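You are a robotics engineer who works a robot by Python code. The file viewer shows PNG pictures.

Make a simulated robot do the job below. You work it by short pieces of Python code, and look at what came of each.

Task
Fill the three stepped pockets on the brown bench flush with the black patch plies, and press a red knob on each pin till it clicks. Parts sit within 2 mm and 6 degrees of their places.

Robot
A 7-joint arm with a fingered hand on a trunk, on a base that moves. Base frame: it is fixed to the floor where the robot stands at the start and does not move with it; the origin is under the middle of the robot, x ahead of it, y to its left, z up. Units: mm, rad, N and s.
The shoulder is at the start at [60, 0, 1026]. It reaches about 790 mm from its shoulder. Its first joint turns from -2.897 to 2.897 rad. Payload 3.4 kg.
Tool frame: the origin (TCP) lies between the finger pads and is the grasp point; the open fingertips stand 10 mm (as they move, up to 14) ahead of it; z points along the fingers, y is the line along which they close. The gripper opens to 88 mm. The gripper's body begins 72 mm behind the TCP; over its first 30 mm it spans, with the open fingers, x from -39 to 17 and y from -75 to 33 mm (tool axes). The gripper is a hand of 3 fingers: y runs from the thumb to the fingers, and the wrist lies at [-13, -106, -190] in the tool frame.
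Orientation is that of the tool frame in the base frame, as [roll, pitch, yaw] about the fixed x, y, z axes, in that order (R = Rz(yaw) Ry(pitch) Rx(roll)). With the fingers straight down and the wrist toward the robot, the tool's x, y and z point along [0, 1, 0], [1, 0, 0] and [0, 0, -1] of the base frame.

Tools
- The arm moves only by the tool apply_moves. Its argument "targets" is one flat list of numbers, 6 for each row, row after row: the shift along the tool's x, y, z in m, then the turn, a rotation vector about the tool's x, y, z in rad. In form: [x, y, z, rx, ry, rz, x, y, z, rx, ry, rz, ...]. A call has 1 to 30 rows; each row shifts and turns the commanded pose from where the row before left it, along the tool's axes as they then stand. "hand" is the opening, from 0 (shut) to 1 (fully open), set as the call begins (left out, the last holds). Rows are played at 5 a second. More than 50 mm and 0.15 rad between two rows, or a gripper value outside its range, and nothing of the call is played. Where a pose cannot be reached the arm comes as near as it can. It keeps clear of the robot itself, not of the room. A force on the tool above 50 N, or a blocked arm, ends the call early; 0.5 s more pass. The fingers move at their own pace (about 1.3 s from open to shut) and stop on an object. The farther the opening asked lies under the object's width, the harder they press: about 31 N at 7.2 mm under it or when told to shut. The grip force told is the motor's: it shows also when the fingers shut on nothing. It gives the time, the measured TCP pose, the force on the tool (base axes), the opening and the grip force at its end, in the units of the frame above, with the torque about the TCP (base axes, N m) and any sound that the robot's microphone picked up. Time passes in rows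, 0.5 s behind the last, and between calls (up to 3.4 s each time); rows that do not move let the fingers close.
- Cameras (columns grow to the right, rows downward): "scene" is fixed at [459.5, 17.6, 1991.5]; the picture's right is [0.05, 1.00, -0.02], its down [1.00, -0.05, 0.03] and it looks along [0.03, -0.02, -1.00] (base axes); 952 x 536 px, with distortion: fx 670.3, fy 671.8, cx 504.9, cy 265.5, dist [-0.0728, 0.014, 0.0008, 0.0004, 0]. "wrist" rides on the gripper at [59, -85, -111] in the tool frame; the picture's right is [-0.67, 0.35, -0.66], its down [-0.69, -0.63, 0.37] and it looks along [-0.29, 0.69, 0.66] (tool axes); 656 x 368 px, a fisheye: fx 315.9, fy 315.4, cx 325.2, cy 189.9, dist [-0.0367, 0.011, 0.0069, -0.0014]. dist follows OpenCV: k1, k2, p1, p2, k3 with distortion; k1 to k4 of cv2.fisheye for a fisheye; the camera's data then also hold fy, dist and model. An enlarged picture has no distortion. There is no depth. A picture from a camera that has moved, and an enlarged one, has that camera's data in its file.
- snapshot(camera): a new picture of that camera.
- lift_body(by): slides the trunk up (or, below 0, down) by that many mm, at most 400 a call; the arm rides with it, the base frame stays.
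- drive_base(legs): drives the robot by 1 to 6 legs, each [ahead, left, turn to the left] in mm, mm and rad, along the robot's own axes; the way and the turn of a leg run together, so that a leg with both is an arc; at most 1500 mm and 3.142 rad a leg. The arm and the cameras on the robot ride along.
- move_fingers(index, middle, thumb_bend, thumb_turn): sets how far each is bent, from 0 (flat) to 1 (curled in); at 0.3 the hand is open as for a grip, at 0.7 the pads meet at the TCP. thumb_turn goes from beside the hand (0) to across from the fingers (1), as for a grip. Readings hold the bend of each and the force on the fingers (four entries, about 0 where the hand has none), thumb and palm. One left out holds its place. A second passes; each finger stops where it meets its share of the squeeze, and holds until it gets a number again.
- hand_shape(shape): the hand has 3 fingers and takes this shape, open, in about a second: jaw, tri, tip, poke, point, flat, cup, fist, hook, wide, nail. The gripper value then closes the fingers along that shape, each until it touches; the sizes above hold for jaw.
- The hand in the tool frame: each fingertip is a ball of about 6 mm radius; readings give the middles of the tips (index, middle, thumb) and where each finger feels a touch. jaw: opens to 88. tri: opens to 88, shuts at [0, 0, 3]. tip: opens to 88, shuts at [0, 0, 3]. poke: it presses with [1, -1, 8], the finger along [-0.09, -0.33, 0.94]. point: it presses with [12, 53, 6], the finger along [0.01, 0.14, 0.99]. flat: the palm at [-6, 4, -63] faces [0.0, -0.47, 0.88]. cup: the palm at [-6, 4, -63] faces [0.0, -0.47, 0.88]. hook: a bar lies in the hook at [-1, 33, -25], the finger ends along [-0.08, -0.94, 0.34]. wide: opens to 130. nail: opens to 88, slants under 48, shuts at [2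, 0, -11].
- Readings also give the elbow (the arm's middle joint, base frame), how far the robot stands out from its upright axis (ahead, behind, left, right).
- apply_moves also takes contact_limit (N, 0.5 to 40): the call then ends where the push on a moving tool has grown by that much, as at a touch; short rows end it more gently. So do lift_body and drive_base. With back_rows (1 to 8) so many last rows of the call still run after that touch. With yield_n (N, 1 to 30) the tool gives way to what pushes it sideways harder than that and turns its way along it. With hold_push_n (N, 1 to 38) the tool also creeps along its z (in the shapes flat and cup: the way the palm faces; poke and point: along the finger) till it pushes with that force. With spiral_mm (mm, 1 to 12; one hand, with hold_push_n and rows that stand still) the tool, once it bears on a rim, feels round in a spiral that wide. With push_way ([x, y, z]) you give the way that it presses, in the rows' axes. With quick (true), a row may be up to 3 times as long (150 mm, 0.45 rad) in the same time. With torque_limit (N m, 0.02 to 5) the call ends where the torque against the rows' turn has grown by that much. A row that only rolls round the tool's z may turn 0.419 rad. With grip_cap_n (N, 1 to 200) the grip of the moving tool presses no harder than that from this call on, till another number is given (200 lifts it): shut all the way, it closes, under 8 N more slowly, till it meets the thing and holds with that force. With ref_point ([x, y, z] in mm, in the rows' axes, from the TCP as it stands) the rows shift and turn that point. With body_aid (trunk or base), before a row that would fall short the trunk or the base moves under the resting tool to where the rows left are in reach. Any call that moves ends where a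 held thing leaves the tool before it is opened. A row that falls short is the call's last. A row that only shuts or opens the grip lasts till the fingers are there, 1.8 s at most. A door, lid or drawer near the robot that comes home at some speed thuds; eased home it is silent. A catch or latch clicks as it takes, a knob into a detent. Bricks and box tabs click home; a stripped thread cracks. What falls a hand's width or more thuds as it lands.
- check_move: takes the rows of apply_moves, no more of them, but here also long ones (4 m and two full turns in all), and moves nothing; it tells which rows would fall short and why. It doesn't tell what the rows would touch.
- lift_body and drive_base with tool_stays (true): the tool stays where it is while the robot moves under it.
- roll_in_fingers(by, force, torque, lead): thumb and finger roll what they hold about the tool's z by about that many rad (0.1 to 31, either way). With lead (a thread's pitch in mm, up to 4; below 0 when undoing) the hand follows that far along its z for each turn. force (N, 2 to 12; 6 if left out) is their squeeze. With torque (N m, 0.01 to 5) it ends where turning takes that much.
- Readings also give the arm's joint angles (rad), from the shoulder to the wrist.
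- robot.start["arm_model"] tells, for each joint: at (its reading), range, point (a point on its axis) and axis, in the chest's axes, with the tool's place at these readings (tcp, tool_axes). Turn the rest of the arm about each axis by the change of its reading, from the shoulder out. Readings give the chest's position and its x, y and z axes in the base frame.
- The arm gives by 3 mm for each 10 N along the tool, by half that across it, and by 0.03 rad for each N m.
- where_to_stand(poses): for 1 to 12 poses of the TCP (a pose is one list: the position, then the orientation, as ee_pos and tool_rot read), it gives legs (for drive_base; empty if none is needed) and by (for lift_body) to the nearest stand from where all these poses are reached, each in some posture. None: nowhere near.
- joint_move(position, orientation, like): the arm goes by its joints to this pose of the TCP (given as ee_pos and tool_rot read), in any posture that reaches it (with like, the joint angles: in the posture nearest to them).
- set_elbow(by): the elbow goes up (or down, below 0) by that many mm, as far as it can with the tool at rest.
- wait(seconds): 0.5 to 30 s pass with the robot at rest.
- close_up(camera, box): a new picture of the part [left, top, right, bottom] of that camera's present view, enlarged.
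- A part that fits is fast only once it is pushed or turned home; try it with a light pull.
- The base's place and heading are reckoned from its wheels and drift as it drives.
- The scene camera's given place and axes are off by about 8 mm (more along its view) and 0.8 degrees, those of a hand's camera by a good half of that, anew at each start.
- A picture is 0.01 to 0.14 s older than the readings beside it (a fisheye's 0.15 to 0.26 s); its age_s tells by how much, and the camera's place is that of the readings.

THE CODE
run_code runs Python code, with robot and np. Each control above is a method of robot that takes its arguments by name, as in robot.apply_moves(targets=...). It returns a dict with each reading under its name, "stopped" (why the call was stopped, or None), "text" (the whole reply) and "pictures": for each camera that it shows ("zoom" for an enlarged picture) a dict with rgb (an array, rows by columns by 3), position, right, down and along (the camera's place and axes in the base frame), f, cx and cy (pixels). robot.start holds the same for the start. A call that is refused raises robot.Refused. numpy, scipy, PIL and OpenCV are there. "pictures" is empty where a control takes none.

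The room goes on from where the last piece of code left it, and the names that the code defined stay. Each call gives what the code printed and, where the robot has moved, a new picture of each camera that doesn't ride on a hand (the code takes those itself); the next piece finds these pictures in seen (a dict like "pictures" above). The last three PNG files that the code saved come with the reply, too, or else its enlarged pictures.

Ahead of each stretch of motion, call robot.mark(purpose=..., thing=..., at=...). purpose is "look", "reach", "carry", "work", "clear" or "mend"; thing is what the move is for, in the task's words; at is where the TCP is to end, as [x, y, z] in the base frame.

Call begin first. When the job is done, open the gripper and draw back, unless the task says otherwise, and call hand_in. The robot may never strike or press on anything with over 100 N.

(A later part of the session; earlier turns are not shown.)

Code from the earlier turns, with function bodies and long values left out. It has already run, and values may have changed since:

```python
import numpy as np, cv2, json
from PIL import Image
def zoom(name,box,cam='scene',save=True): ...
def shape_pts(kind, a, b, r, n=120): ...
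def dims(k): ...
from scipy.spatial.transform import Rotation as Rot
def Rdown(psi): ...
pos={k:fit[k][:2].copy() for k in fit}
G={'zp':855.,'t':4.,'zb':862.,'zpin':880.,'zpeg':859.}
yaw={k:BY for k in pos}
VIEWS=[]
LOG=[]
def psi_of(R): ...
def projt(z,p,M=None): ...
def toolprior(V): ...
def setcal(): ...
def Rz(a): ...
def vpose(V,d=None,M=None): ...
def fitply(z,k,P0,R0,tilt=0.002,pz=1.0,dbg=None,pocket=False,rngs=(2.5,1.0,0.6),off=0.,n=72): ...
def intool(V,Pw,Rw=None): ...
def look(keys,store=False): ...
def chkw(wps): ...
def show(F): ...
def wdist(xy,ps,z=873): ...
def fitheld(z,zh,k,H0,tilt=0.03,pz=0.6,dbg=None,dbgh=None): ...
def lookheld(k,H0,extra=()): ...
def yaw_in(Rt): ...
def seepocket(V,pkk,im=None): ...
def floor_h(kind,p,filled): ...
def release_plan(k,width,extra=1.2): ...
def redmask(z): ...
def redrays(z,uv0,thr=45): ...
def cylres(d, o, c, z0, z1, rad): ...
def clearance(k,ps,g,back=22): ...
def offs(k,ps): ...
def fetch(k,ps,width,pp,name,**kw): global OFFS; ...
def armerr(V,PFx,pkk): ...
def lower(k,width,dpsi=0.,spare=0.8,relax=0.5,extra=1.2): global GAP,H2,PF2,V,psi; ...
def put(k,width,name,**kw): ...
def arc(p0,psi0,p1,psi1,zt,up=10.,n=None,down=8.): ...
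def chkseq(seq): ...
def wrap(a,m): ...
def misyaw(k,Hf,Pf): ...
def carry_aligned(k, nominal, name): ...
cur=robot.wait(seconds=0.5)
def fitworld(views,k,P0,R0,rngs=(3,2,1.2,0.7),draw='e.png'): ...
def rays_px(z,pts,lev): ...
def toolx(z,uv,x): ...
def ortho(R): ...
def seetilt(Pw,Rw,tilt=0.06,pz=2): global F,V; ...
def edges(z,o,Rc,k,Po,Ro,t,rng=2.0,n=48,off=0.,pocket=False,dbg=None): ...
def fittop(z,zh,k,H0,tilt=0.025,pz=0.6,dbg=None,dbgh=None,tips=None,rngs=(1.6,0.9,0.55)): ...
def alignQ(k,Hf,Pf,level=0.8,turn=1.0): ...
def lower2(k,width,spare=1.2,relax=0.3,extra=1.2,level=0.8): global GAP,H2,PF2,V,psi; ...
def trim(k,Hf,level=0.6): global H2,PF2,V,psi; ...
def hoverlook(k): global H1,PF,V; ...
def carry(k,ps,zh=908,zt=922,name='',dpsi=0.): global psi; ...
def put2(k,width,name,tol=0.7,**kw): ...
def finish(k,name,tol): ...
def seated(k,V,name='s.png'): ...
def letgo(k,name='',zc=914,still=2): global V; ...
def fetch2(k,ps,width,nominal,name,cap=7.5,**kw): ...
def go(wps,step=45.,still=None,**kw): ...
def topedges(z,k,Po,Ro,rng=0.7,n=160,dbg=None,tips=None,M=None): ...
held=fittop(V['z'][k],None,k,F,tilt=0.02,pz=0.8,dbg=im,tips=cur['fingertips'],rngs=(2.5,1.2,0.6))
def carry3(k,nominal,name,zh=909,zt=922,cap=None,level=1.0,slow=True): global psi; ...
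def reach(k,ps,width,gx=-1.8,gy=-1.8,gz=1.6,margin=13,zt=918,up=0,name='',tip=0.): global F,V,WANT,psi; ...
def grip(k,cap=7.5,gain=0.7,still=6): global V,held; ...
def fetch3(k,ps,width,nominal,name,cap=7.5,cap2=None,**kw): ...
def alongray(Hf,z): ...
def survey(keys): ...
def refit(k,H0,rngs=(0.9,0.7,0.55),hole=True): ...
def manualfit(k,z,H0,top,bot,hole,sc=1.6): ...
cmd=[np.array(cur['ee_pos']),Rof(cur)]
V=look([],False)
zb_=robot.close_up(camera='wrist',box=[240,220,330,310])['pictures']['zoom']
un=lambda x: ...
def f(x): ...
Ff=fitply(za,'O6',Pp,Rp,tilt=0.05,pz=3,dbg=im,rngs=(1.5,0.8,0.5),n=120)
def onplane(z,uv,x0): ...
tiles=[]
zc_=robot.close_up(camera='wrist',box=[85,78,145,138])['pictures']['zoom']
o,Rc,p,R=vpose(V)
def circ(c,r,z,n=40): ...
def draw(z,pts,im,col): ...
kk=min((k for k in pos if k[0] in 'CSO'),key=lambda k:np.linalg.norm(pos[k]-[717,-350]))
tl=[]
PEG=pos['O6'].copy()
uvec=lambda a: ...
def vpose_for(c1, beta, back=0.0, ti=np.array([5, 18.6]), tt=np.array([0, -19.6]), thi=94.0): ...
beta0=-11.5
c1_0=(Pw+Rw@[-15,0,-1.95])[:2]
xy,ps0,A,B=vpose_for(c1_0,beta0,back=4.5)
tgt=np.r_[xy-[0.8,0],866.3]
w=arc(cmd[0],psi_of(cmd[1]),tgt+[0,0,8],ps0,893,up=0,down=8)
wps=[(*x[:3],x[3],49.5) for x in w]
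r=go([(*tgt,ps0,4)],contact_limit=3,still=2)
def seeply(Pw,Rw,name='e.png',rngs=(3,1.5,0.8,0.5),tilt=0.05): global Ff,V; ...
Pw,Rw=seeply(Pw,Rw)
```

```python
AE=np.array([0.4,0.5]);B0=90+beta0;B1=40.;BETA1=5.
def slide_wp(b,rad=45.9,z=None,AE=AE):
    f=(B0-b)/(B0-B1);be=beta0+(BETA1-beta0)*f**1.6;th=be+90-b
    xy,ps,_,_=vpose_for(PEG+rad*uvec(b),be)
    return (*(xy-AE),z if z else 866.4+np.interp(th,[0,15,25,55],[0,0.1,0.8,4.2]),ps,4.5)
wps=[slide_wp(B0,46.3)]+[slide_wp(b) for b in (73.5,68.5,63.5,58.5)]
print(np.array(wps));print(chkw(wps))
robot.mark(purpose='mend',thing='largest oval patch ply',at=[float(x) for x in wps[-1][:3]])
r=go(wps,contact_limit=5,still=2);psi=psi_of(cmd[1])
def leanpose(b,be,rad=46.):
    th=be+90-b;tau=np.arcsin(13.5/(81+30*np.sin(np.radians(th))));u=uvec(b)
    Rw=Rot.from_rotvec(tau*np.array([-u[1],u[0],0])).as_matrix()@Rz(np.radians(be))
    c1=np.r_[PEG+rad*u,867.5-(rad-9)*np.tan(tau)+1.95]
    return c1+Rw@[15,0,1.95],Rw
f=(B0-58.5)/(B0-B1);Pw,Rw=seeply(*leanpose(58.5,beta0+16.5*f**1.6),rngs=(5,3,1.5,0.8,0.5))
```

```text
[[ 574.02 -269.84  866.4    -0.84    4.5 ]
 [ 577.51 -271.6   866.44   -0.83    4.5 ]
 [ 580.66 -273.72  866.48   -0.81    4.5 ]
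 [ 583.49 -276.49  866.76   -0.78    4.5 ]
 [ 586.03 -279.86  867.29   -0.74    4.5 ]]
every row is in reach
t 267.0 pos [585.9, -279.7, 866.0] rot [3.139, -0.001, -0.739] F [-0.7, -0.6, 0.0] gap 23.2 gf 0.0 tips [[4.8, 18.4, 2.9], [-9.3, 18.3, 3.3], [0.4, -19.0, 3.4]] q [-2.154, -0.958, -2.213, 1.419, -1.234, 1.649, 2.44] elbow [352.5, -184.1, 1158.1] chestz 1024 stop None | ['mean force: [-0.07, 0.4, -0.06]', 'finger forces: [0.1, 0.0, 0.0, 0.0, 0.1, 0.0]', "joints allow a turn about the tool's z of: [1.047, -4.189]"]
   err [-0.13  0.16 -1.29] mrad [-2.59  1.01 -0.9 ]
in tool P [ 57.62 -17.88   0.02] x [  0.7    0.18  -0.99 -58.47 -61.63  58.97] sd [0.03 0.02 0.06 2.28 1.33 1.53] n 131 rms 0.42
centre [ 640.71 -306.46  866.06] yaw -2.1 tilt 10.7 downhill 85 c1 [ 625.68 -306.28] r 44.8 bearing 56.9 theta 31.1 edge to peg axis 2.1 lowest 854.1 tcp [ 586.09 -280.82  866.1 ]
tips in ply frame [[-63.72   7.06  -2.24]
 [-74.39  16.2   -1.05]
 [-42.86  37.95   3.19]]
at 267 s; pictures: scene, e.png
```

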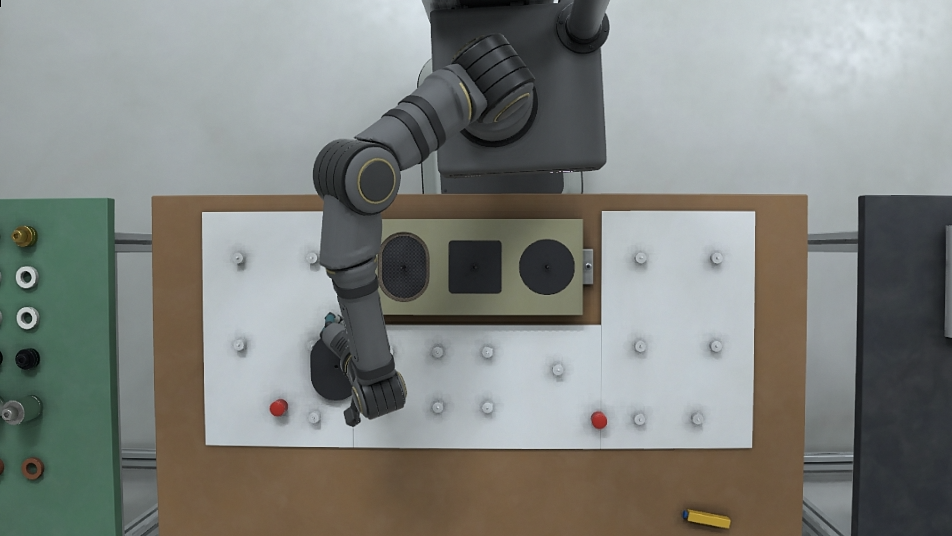

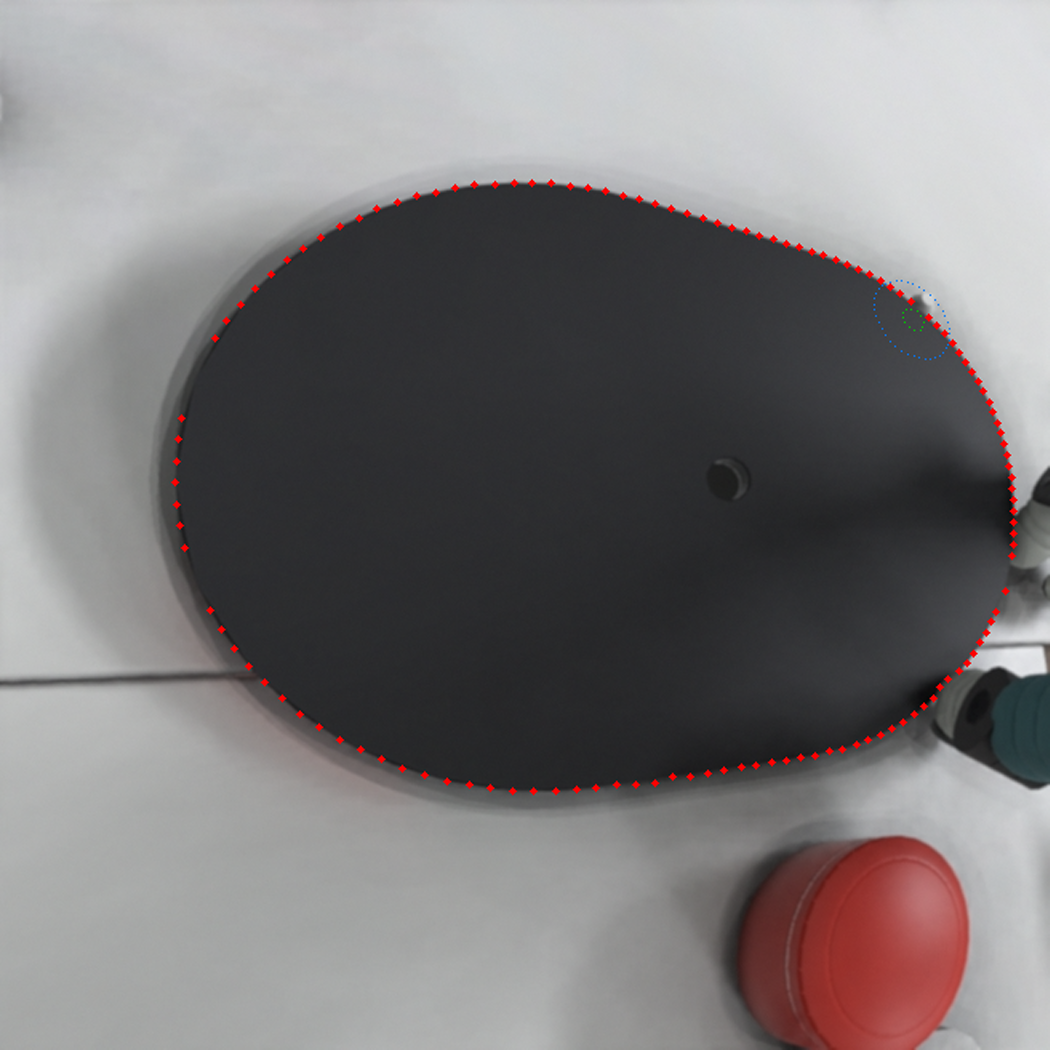

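```python
def wpb(b,be,z,rad=46.2):
    xy,ps,_,_=vpose_for(PEG+rad*uvec(b),be);return (*(xy-[0.2,-0.3]),z,ps,4.5)
wps=[wpb(54,-3,867.4),wpb(49.5,0.5,867.6),wpb(45.5,4,867.8),wpb(42,7.5,868)]
print(np.array(wps));print(chkw(wps))
robot.mark(purpose='mend',thing='largest oval patch ply',at=[float(x) for x in wps[-1][:3]])
r=go(wps,contact_limit=5,still=2);psi=psi_of(cmd[1])
Pw,Rw=seeply(*leanpose(41,12,45.3),rngs=(6,4,2,1,0.5),tilt=0.1)
```

```text
[[ 588.25 -282.68  867.4    -0.69    4.5 ]
 [ 589.74 -287.41  867.6    -0.63    4.5 ]
 [ 590.92 -292.15  867.8    -0.57    4.5 ]
 [ 591.83 -296.81  868.     -0.51    4.5 ]]
every row is in reach
t 269.4 pos [591.0, -296.5, 868.5] rot [3.14, 0.002, -0.516] F [-0.2, 0.3, 0.5] gap 23.2 gf 0.0 tips [[4.8, 18.4, 2.9], [-9.3, 18.3, 3.3], [0.4, -19.0, 3.4]] q [-2.093, -0.925, -2.196, 1.491, -1.328, 1.532, 2.264] elbow [339.5, -190.7, 1163.2] chestz 1024 stop None | ['mean force: [0.07, 0.0, -0.18]', 'finger forces: [0.0, 0.1, 0.0, 0.0, 0.2, 0.1]', "joints allow a turn about the tool's z of: [1.047, -3.84]"]
   err [-0.83  0.31  0.5 ] mrad [-0.41  2.52 -8.52]
in tool P [ 59.89 -16.87   2.11] x [  1.9    0.61  -0.39  -2.75   6.52 -73.01] sd [0.07 0.03 0.09 1.87 3.44 3.6 ] n 102 rms 0.36
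centre [ 651.56 -312.3   865.51] yaw 7.6 tilt 7.6 downhill 41 c1 [ 636.58 -314.44] r 45.9 bearing 39.7 theta 57.9 edge to peg axis 3.1 lowest 854.3 tcp [ 591.13 -297.49  867.78]
tips in ply frame [[-64.74   5.64  -7.5 ]
 [-75.82  14.31  -8.49]
 [-45.76  37.93  -3.59]]
at 269 s; pictures: scene, e.png
```

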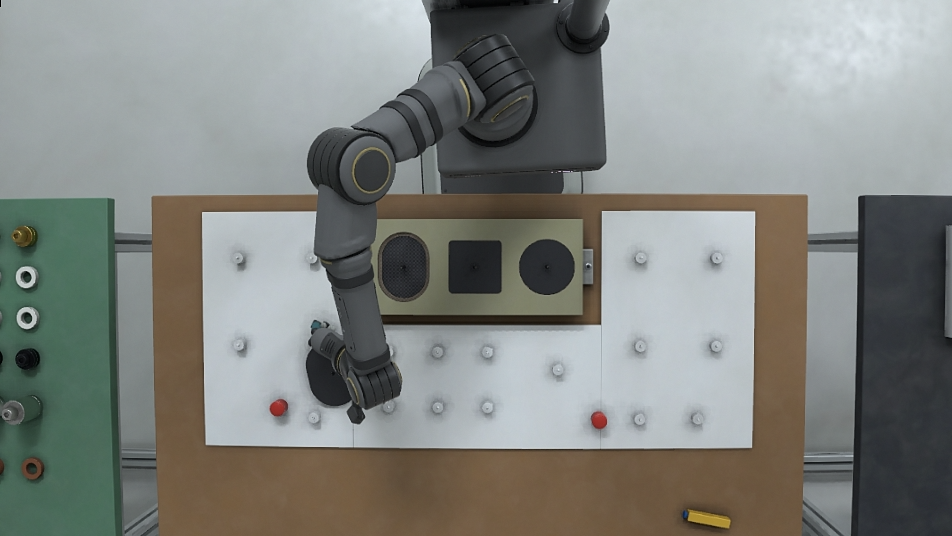

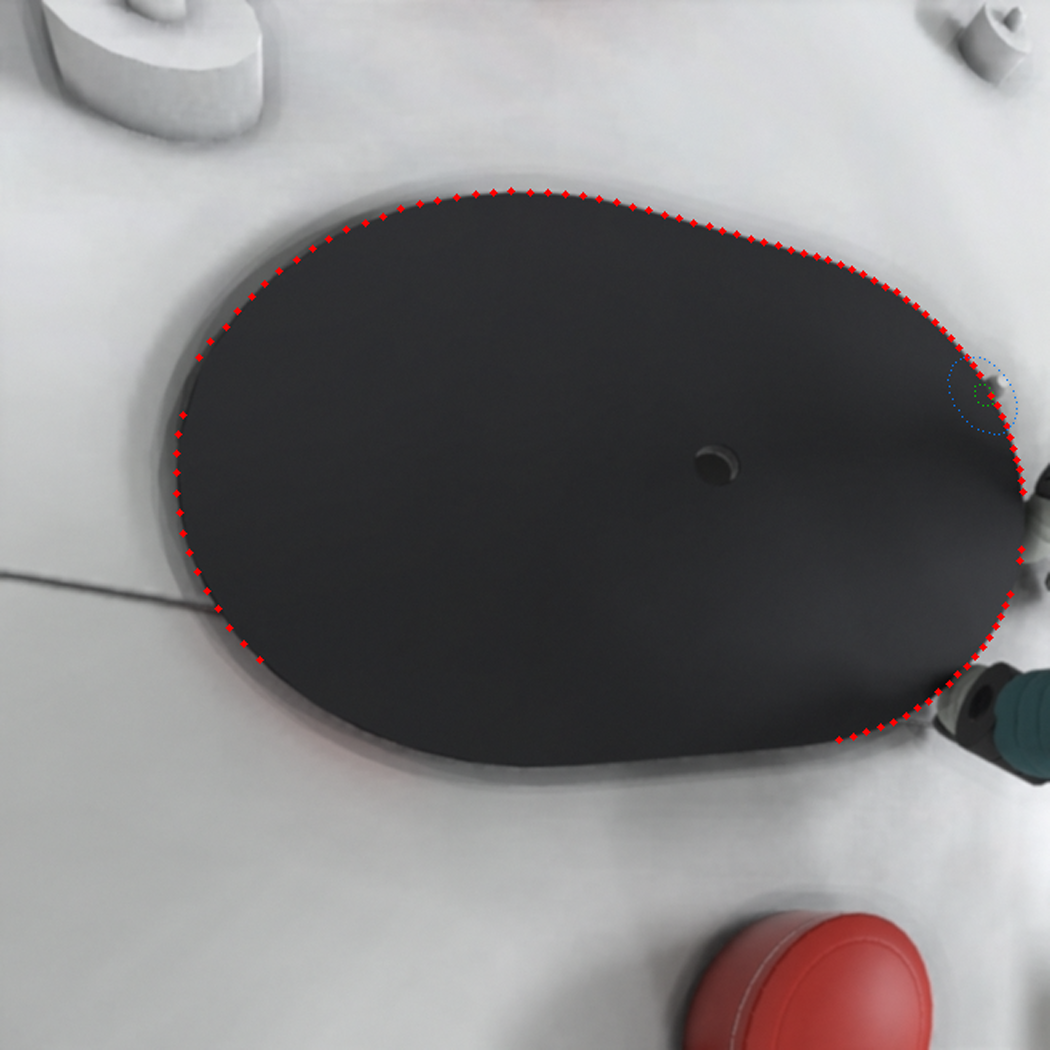

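```python
WANT=np.array([-1.0,0.2,1.1])
Rg=Rw@np.diag([1,-1,-1.]);tg=Pw-Rg@WANT;print(tg,Rot.from_matrix(Rg).as_euler('xyz'))
back=np.r_[uvec(7.5-90-117),0]
robot.mark(purpose='mend',thing='largest oval patch ply',at=[float(x) for x in tg])
Rm=lambda f:cmd0R@Rot.from_rotvec(f*Rot.from_matrix(cmd0R.T@Rg).as_rotvec()).as_matrix()
cmd0R=cmd[1].copy();a=cmd[0]+back*5+[0,0,1.5]
w1=[(*a,cmd0R),(*(a+[0,0,9]),cmd0R),(*(a+[3,-1,20]),Rm(0.08))]
hv=tg-Rg[:,2]*9
b=np.array(w1[-1][:3])
w2=[(*(b+(hv-b)*f*[1,1,0]+[0,0,dz]),Rm(g)) for f,g,dz in ((0.2,0.27,3),(0.45,0.47,3),(0.7,0.67,2),(0.88,0.85,-1),(0.97,1,-6))]+[(*hv,Rg)]
print(np.array([x[:3] for x in w1+w2]));print(chkw(w1+w2+[(*tg,Rg)]))
r=go(w1,still=0);assert not r['stopped']
r=go(w2,hand=92/130,still=4);psi=psi_of(cmd[1])
Pw,Rw=seeply(Pw,Rw)
F=fittop(V['z']['O6'],None,'O6',Ff,tilt=0.02,pz=1.0,tips=cur['fingertips'],rngs=(1.5,0.9,0.6));print(show(F),np.degrees(Rot.from_matrix(F['R']@np.diag([1,-1,-1.])).as_rotvec()),np.degrees(Rot.from_matrix(Ff['R']@np.diag([1,-1,-1.])).as_rotvec()))
```

```text
[ 652.62 -311.88  866.48] [3.07 0.11 0.13]
[[ 587.11 -295.14  869.5 ]
 [ 587.11 -295.14  878.5 ]
 [ 590.11 -296.14  889.5 ]
 [ 602.8  -299.14  892.5 ]
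 [ 618.65 -302.87  892.5 ]
 [ 634.51 -306.61  891.5 ]
 [ 645.92 -309.31  888.5 ]
 [ 651.63 -310.65  883.5 ]
 [ 653.53 -311.1   875.4 ]]
every row is in reach
t 270.5 pos [590.1, -297.0, 889.7] rot [3.128, 0.003, -0.456] F [-0.8, -1.2, -0.1] gap 23.2 gf 0.1 tips [[4.8, 18.4, 2.9], [-9.3, 18.3, 3.3], [0.4, -19.0, 3.4]] q [-2.065, -0.869, -2.164, 1.52, -1.326, 1.534, 2.203] elbow [330.5, -183.8, 1179.3] chestz 1024 stop None | ['finger forces: [0.0, 0.0, 0.0, 0.0, 0.0, 0.1]', "joints allow a turn about the tool's z of: [1.047, -3.665]"]
   err [-0.01 -0.86  0.2 ] mrad [-6.54 -1.26  0.1 ]
t 272.5 pos [652.5, -313.0, 875.4] rot [3.066, 0.117, 0.132] F [-0.2, -0.3, 0.2] gap 88.8 gf 0.1 tips [[5.8, 52.5, 1.3], [-10.1, 52.2, 2.6], [0.5, -51.8, -0.5]] q [-2.135, -0.963, -2.187, 1.431, -1.573, 1.314, 1.717] elbow [348.5, -192.3, 1156.9] chestz 1024 stop None | ['mean force: [0.21, 0.11, -0.12]', 'finger forces: [0.0, 0.0, 0.0, 0.0, 0.1, 0.0]', "joints allow a turn about the tool's z of: [0.873, -2.443]"]
   err [-1.03 -1.9   0.  ] mrad [-3.83  4.58  0.06]
in tool P [-1.21 -1.63  9.72] x [-0.47  0.44 -0.49 -0.31  0.03 -1.16] sd [0.04 0.07 0.15 2.14 3.49 5.76] n 71 rms 0.34
centre [ 651.2  -312.75  866.09] yaw 7.5 tilt 7.6 downhill 41 c1 [ 636.23 -314.87] r 45.4 bearing 39.5 theta 58.0 edge to peg axis 2.5 lowest 854.8 tcp [ 653.63 -313.33  875.7 ]
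tips in ply frame [[  7.11 -54.09   8.56]
 [ -8.79 -53.82   7.3 ]
 [  1.67  50.2   10.07]]
P [-1.27 -1.91  9.17] x [ -0.06  -0.28  -0.55   6.53 -13.21  19.89] sd [0.03 0.05 0.11 1.7  1.91 3.66] n 127 rms 0.44 [ 0.53  0.91 -1.06] [0.16 0.15 0.08]
at 273 s; pictures: scene, e.png
```

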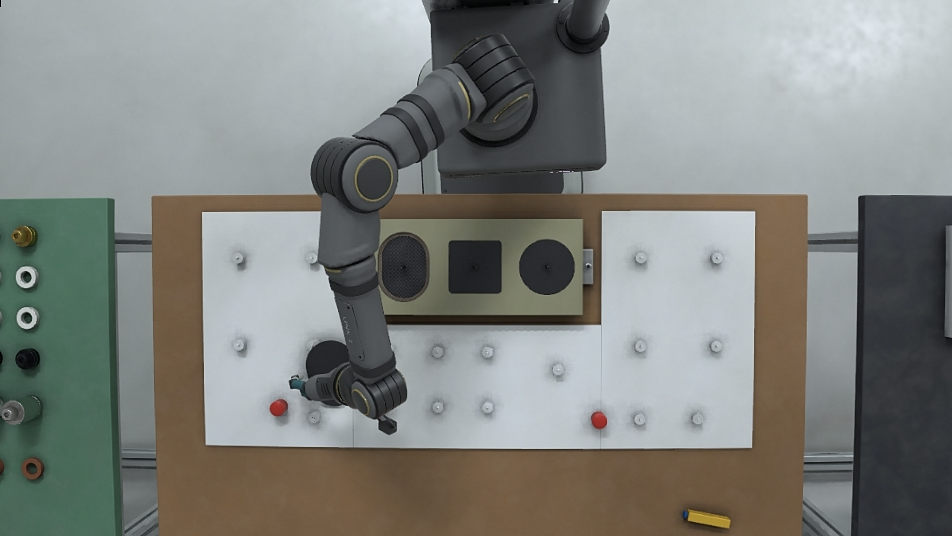

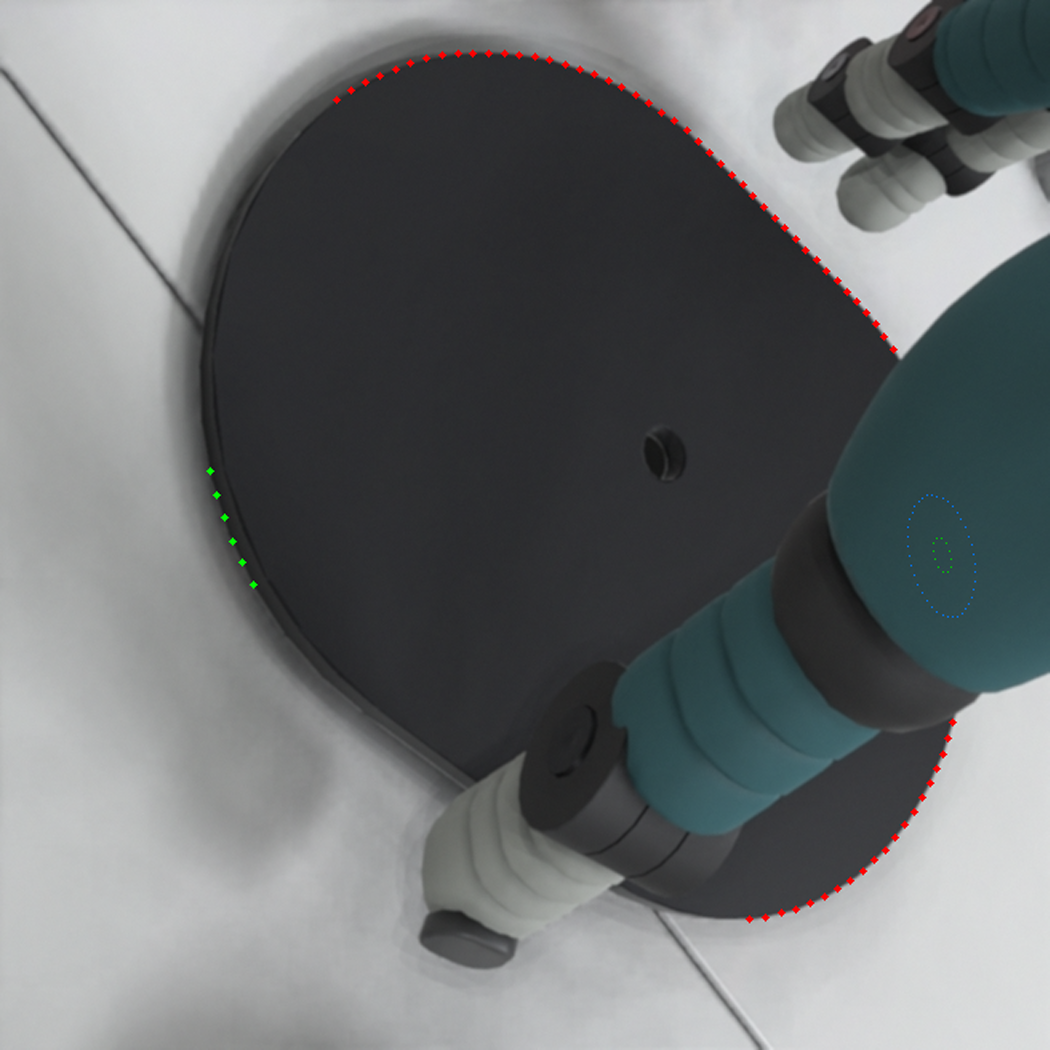

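```python
WANT=np.array([-1.0,0.5,1.0])
e=np.array([-1.3,-1.5,9.9])-WANT;d=cmd[1]@e
a=cmd[0]+cmd[1]@(e*[1,1,0.3]);b=cmd[0]+d
robot.mark(purpose='mend',thing='largest oval patch ply',at=[float(x) for x in b])
r=go([(*a,cmd[1],4),(*b,cmd[1],3.5)],contact_limit=3,still=2)
Pw,Rw=seeply(np.array([651.4,-312.5,865.6]),Rw,tilt=0.01)
F=fittop(V['z']['O6'],None,'O6',Ff,tilt=0.005,pz=1.0,tips=cur['fingertips'],rngs=(0.9,0.7,0.5));print(show(F),np.degrees(Rot.from_matrix(F['R']@np.diag([1,-1,-1.])).as_rotvec()))
```

```text
t 274.1 pos [652.1, -310.9, 865.3] rot [3.066, 0.117, 0.132] F [0.4, 0.2, 0.4] gap 91.3 gf 0.1 tips [[5.8, 52.5, 1.3], [-10.1, 52.2, 2.6], [0.5, -51.8, -0.5]] q [-2.136, -0.974, -2.196, 1.447, -1.585, 1.306, 1.738] elbow [349.7, -187.5, 1154.8] chestz 1024 stop None | ['mean force: [0.51, -0.19, -0.07]', 'finger forces: [0.0, 0.0, 0.0, 0.1, 0.1, 0.0]', "joints allow a turn about the tool's z of: [0.873, -2.443]"]
   err [ 0.04 -0.97 -1.17] mrad [-3.83  4.58  0.06]
in tool P [-0.89  0.42  0.76] x [ 0.3  -0.31  0.56 -0.1   3.17 -0.86] sd [0.03 0.05 0.1  1.58 2.21 4.15] n 76 rms 0.39
centre [ 651.59 -312.2   864.98] yaw 7.5 tilt 7.8 downhill 40 c1 [ 636.61 -314.31] r 46.0 bearing 39.8 theta 57.7 edge to peg axis 3.2 lowest 853.6 tcp [ 652.49 -311.6   865.6 ]
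tips in ply frame [[  6.85 -52.06  -0.42]
 [ -9.05 -51.81  -1.71]
 [  1.23  52.23   1.13]]
P [-0.94  0.38  0.68] x [-0.05 -0.05 -0.08  1.42 -3.15  0.74] sd [0.03 0.06 0.1  1.53 1.92 3.99] n 115 rms 0.46 [0.22 0.24 0.13]
at 274 s; pictures: scene, e.png
```

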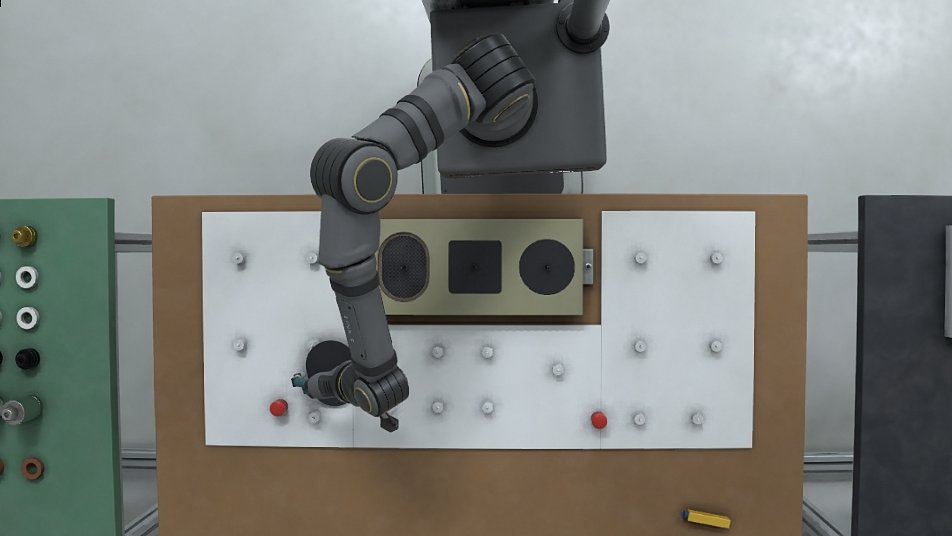

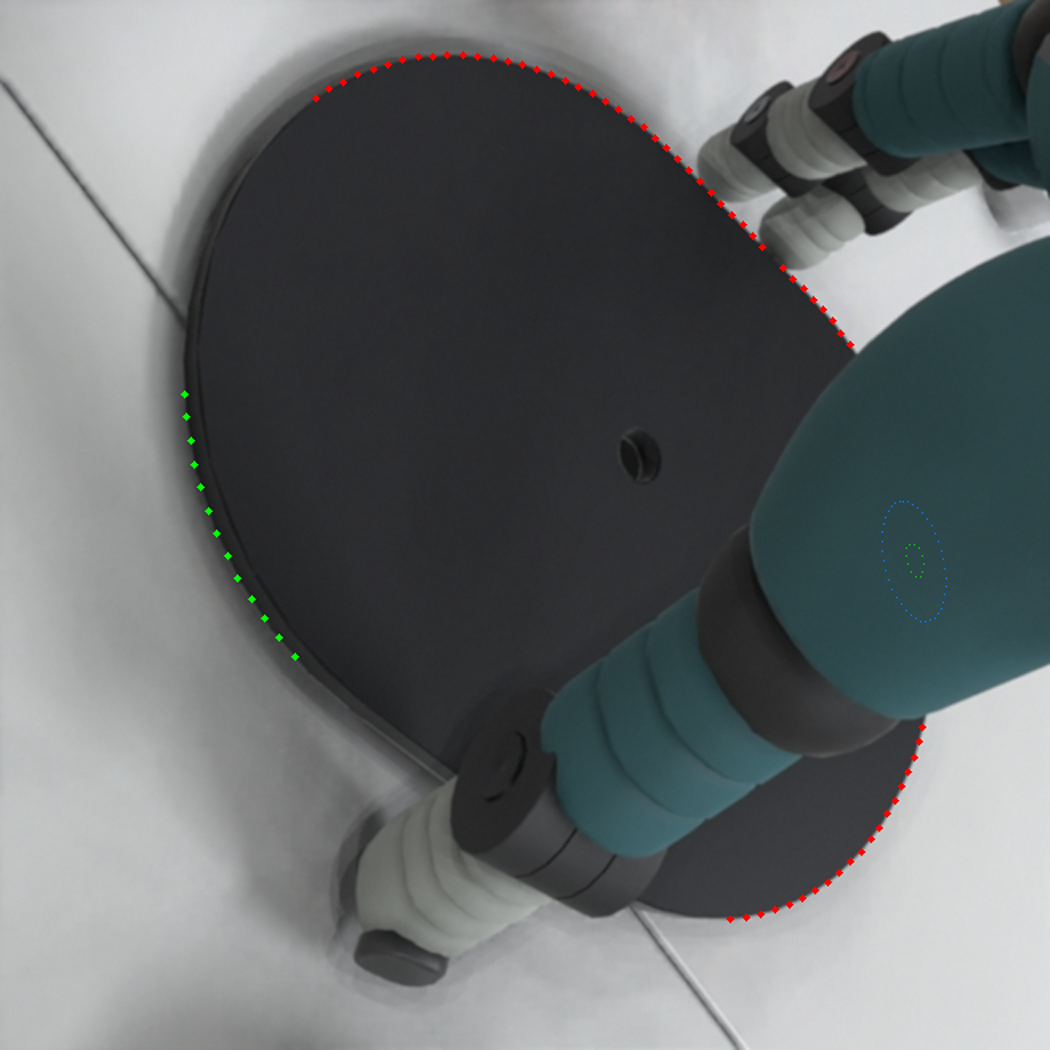

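```python
r=go([],still=6,hand=79/130,grip_cap_n=7.5)
def heldnow(H0,name='g.png'):
    global V,held
    V=lookheld('O6',H0);im=V['z']['O6']['rgb'].copy()
    h=fitply(V['z']['O6'],'O6',H0['P'],H0['R'],tilt=0.02,pz=1.0,rngs=(3.0,1.2,0.6),n=120) or H0
    held=fittop(V['z']['O6'],None,'O6',h,tilt=0.01,pz=0.7,dbg=im,tips=cur['fingertips'],rngs=(0.9,0.7,0.5));print('sil',show(h));print('held',show(held),np.degrees(Rot.from_matrix(held['R']@np.diag([1,-1,-1.])).as_rotvec()))
    Image.fromarray(cv2.resize(im,None,fx=1.5,fy=1.5,interpolation=cv2.INTER_CUBIC)).save(name)
heldnow(F);print(cur['bend'])
```

```text
t 276.0 pos [652.4, -311.9, 866.6] rot [3.066, 0.115, 0.133] F [-0.1, 0.5, 3.2] gap 83.0 gf 7.8 tips [[4.6, 46.9, 3.2], [-9.4, 46.4, 3.3], [0.0, -47.4, 1.7]] q [-2.135, -0.974, -2.194, 1.445, -1.585, 1.306, 1.738] elbow [351.4, -190.0, 1154.3] chestz 1024 stop None | ['mean force: [0.3, -0.1, 1.17]', 'finger forces: [4.9, 3.8, 0.0, 0.0, 7.8, 0.0]', 'touch: [[4.7, 42.7, 1.9], [-8.9, 42.2, 3.3], [0.6, -43.7, 1.9]]', "joints allow a turn about the tool's z of: [0.873, -2.443]"]
   err [ 0.34 -1.97  0.13] mrad [-3.57  2.6   1.05]
sil P [-0.7  -0.99  1.36] x [ 0.24 -1.36  0.68 -4.15 -1.31 -4.81] sd [0.03 0.06 0.13 2.01 2.88 5.41] n 62 rms 0.40
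held P [-0.76 -1.03  1.26] x [-0.06 -0.04 -0.1   2.73 -3.79  1.72] sd [0.03 0.06 0.1  1.46 2.19 4.03] n 111 rms 0.46 [0.14 0.53 0.31]
[0.32, 0.33, 0.24, 0.98]
at 276 s; pictures: scene, g.png
```

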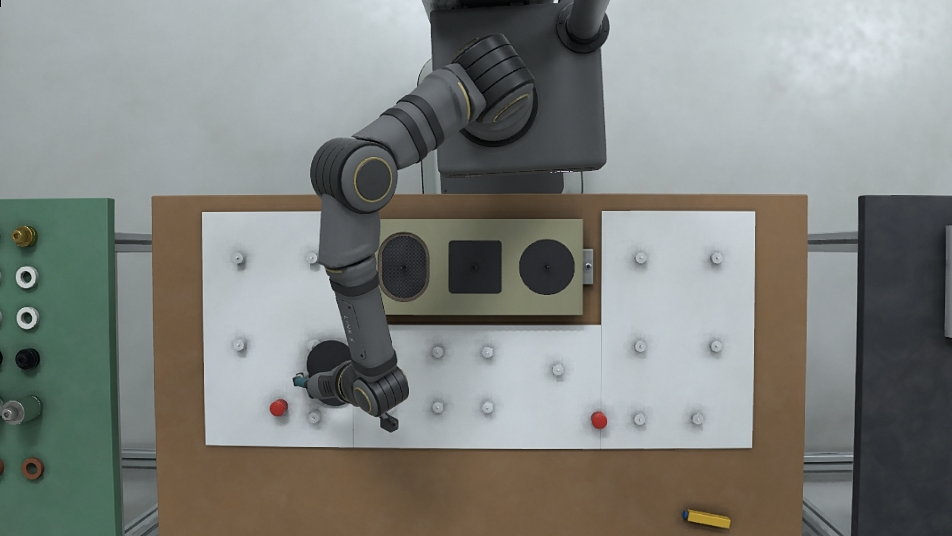

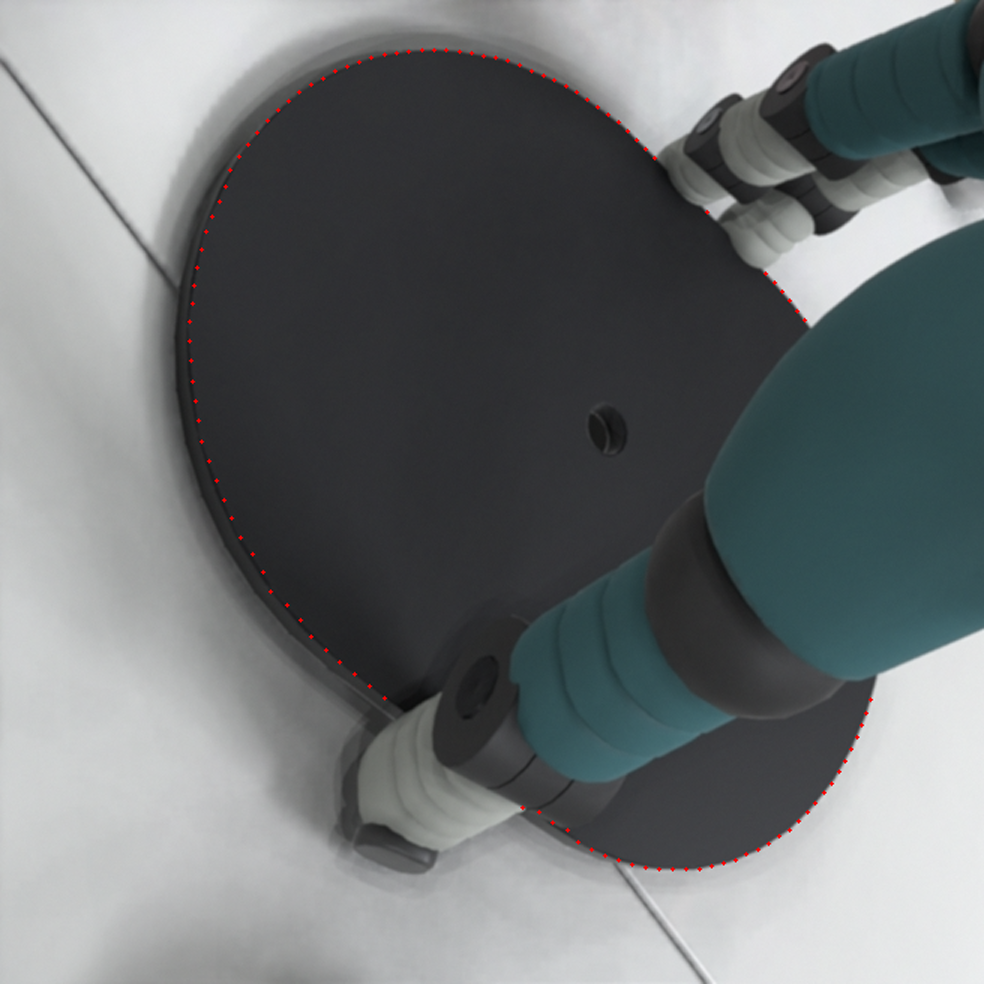

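```python
z=V['z']['O6'];ft=np.array(cur['fingertips'])
for x0 in (7,8):
    a=onplane(z,(478/1.5,686/1.5),x0);d=ft[2]-a;print('  thumb IP',a,'len %.1f slant %.0f'%(np.hypot(*d[1:]),np.degrees(np.arctan2(-d[1],d[2]))))
robot.mark(purpose='carry',thing='largest oval patch ply',at=[475.,-177.,892.])
r=go([(*(cmd[0]+[0,0,3.5]),cmd[1],1.8)],still=2)
heldnow(held);print(cur['bend'],'ply centre',vpose(V)[2]+vpose(V)[3]@held['P'])
```

```text
thumb IP [  7.   -42.91 -12.65] len 15.0 slant 17
  thumb IP [  8.   -43.66 -14.56] len 16.7 slant 13
t 277.8 pos [651.2, -310.7, 871.3] rot [3.068, 0.115, 0.133] F [-0.3, -0.9, 3.8] gap 77.8 gf 0.9 tips [[5.4, 43.9, 3.9], [-8.9, 41.7, 2.4], [-0.5, -43.3, 2.7]] q [-2.131, -0.967, -2.189, 1.447, -1.578, 1.311, 1.731] elbow [348.7, -188.8, 1156.9] chestz 1024 stop None | ['mean force: [0.21, -0.57, 2.91]', 'finger forces: [0.0, 0.8, 0.1, 0.0, 2.6, 0.0]', 'touch: [-, [-9.2, 36.5, 4.2], [0.2, -41.6, 8.3]]', "joints allow a turn about the tool's z of: [0.873, -2.443]"]
   err [-0.86 -0.77  1.33] mrad [-1.6   2.86  0.83]
sil P [-1.2  -6.43  3.94] x [  -0.44   -5.4     2.68 -105.72  -69.7    10.35] sd [0.07 0.17 0.19 4.62 4.57 6.97] n 46 rms 0.28
held P [-1.15 -6.53  3.96] x [ 0.04 -0.1   0.02 -2.14 -0.39 -1.98] sd [0.02 0.04 0.09 1.91 1.65 2.57] n 118 rms 0.20 [-6.05  4.53 -0.13]
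[0.34, 0.37, 0.34, 0.98] ply centre [ 649.3  -305.69  865.92]
at 278 s; pictures: scene, g.png
```

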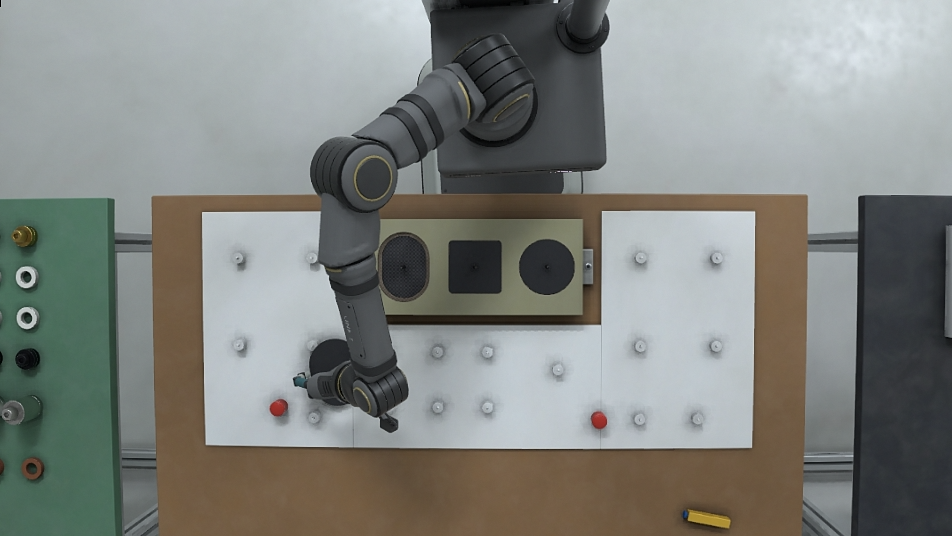

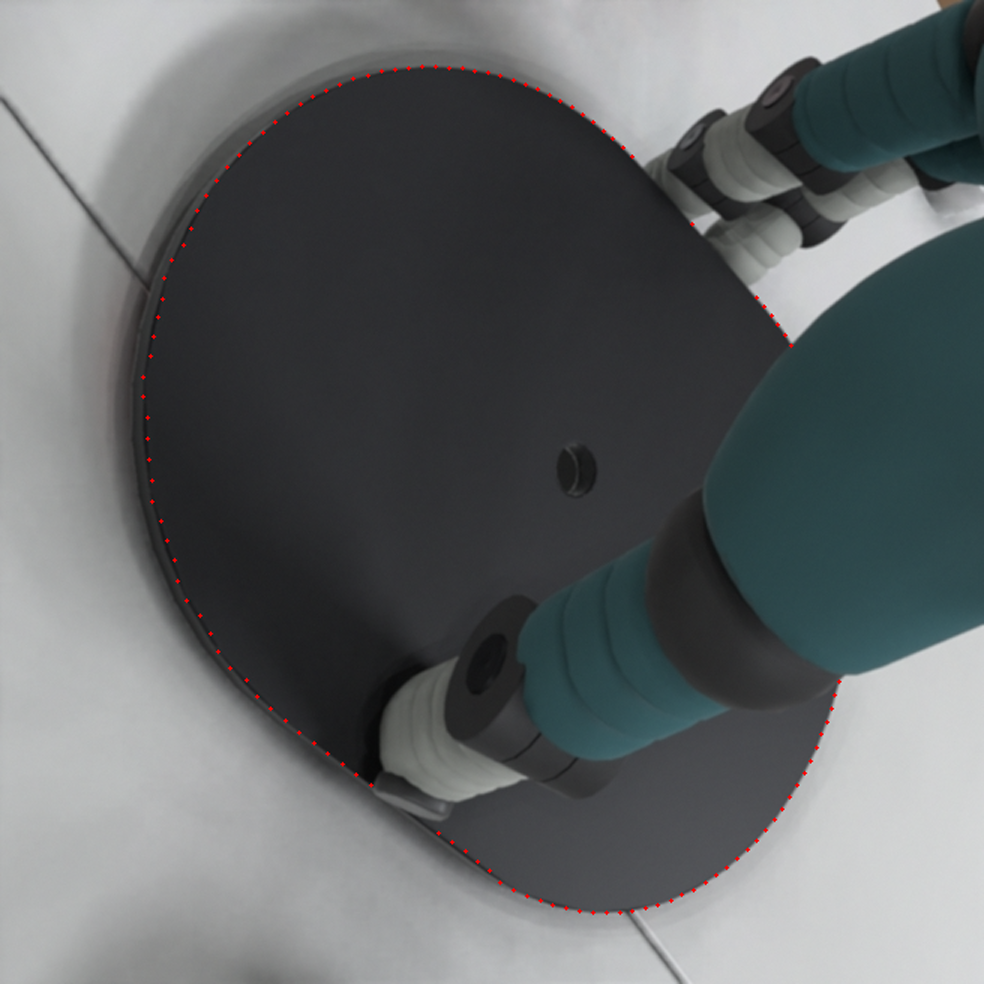

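```python
o,Rc,p,R=vpose(V)
Pw=p+R@held['P'];Rw=R@held['R']
def report(Pw,Rw):
    c1=(Pw+Rw@[-15,0,-1.95])[:2];be=np.degrees(np.arctan2(Rw[1,0],Rw[0,0]));b=np.degrees(np.arctan2(*(c1-PEG)[::-1]))
    a_,b_,r_=dims('O6');q,_=shape_pts('',a_,b_,r_-1e-6,400);bt=np.c_[q,np.full(len(q),-3.9)]@Rw.T+Pw;dd=np.linalg.norm(bt[:,:2]-PEG,axis=1)
    print('centre',Pw,'yaw %.1f tilt %.1f downhill %.0f'%(be,np.degrees(np.arccos(Rw[2,2])),np.degrees(np.arctan2(Rw[1,2],Rw[0,2]))),'c1',c1,'r %.1f bearing %.1f theta %.1f'%(np.linalg.norm(c1-PEG),b,be+90-b),'edge to peg axis %.1f'%dd.min(),'lowest',bt[bt[:,2].argmin()])
    print('underside over the post',bt[dd<9.5][::3])
report(Pw,Rw);print(p,cmd[0],V['prior'][0],toolprior(V)[2])
print('tips in ply frame',(np.array(cur['fingertips'])-held['P'])@held['R'])
w=V['full'];Image.fromarray(cv2.resize(w['rgb'],None,fx=2,fy=2,interpolation=cv2.INTER_CUBIC)).save('w.png')
z=zoom('a',[280,325,360,375])
zz=robot.close_up(camera='wrist',box=[330,215,420,305])['pictures']['zoom'];im=zz['rgb'].copy()
for pts,col in ((circ(PEG,9,867.5),(0,120,255)),(circ(PEG,2.5,867.5,12),(0,200,0)),(circ(PEG,9,854),(255,0,0))): draw(zz,pts,im,col)
Image.fromarray(im).save('b.png')
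```

```text
centre [ 649.3  -305.69  865.92] yaw 8.3 tilt 10.4 downhill 87 c1 [ 634.45 -308.21] r 48.6 bearing 46.9 theta 51.4 edge to peg axis 5.8 lowest [ 666.19 -261.99  853.77]
underside over the post [[ 600.41 -334.37  867.72]
 [ 601.98 -336.26  868.05]
 [ 603.65 -338.05  868.36]
 [ 605.43 -339.75  868.65]
 [ 607.31 -341.34  868.92]
 [ 609.27 -342.83  869.18]]
[ 651.76 -311.65  870.19] [ 652.06 -309.93  869.97] [ 651.76 -311.65  870.19] (array([ 651.2, -310.7,  871.3]), array([ 652.27, -312.4 ,  869.15]), array([ 651.81, -311.83,  870.11]))
tips in ply frame [[  6.21 -50.14  -5.76]
 [ -7.91 -48.14  -2.91]
 [  0.99  36.43   5.07]]
at 278 s; pictures: w.png, a.png, b.png
```

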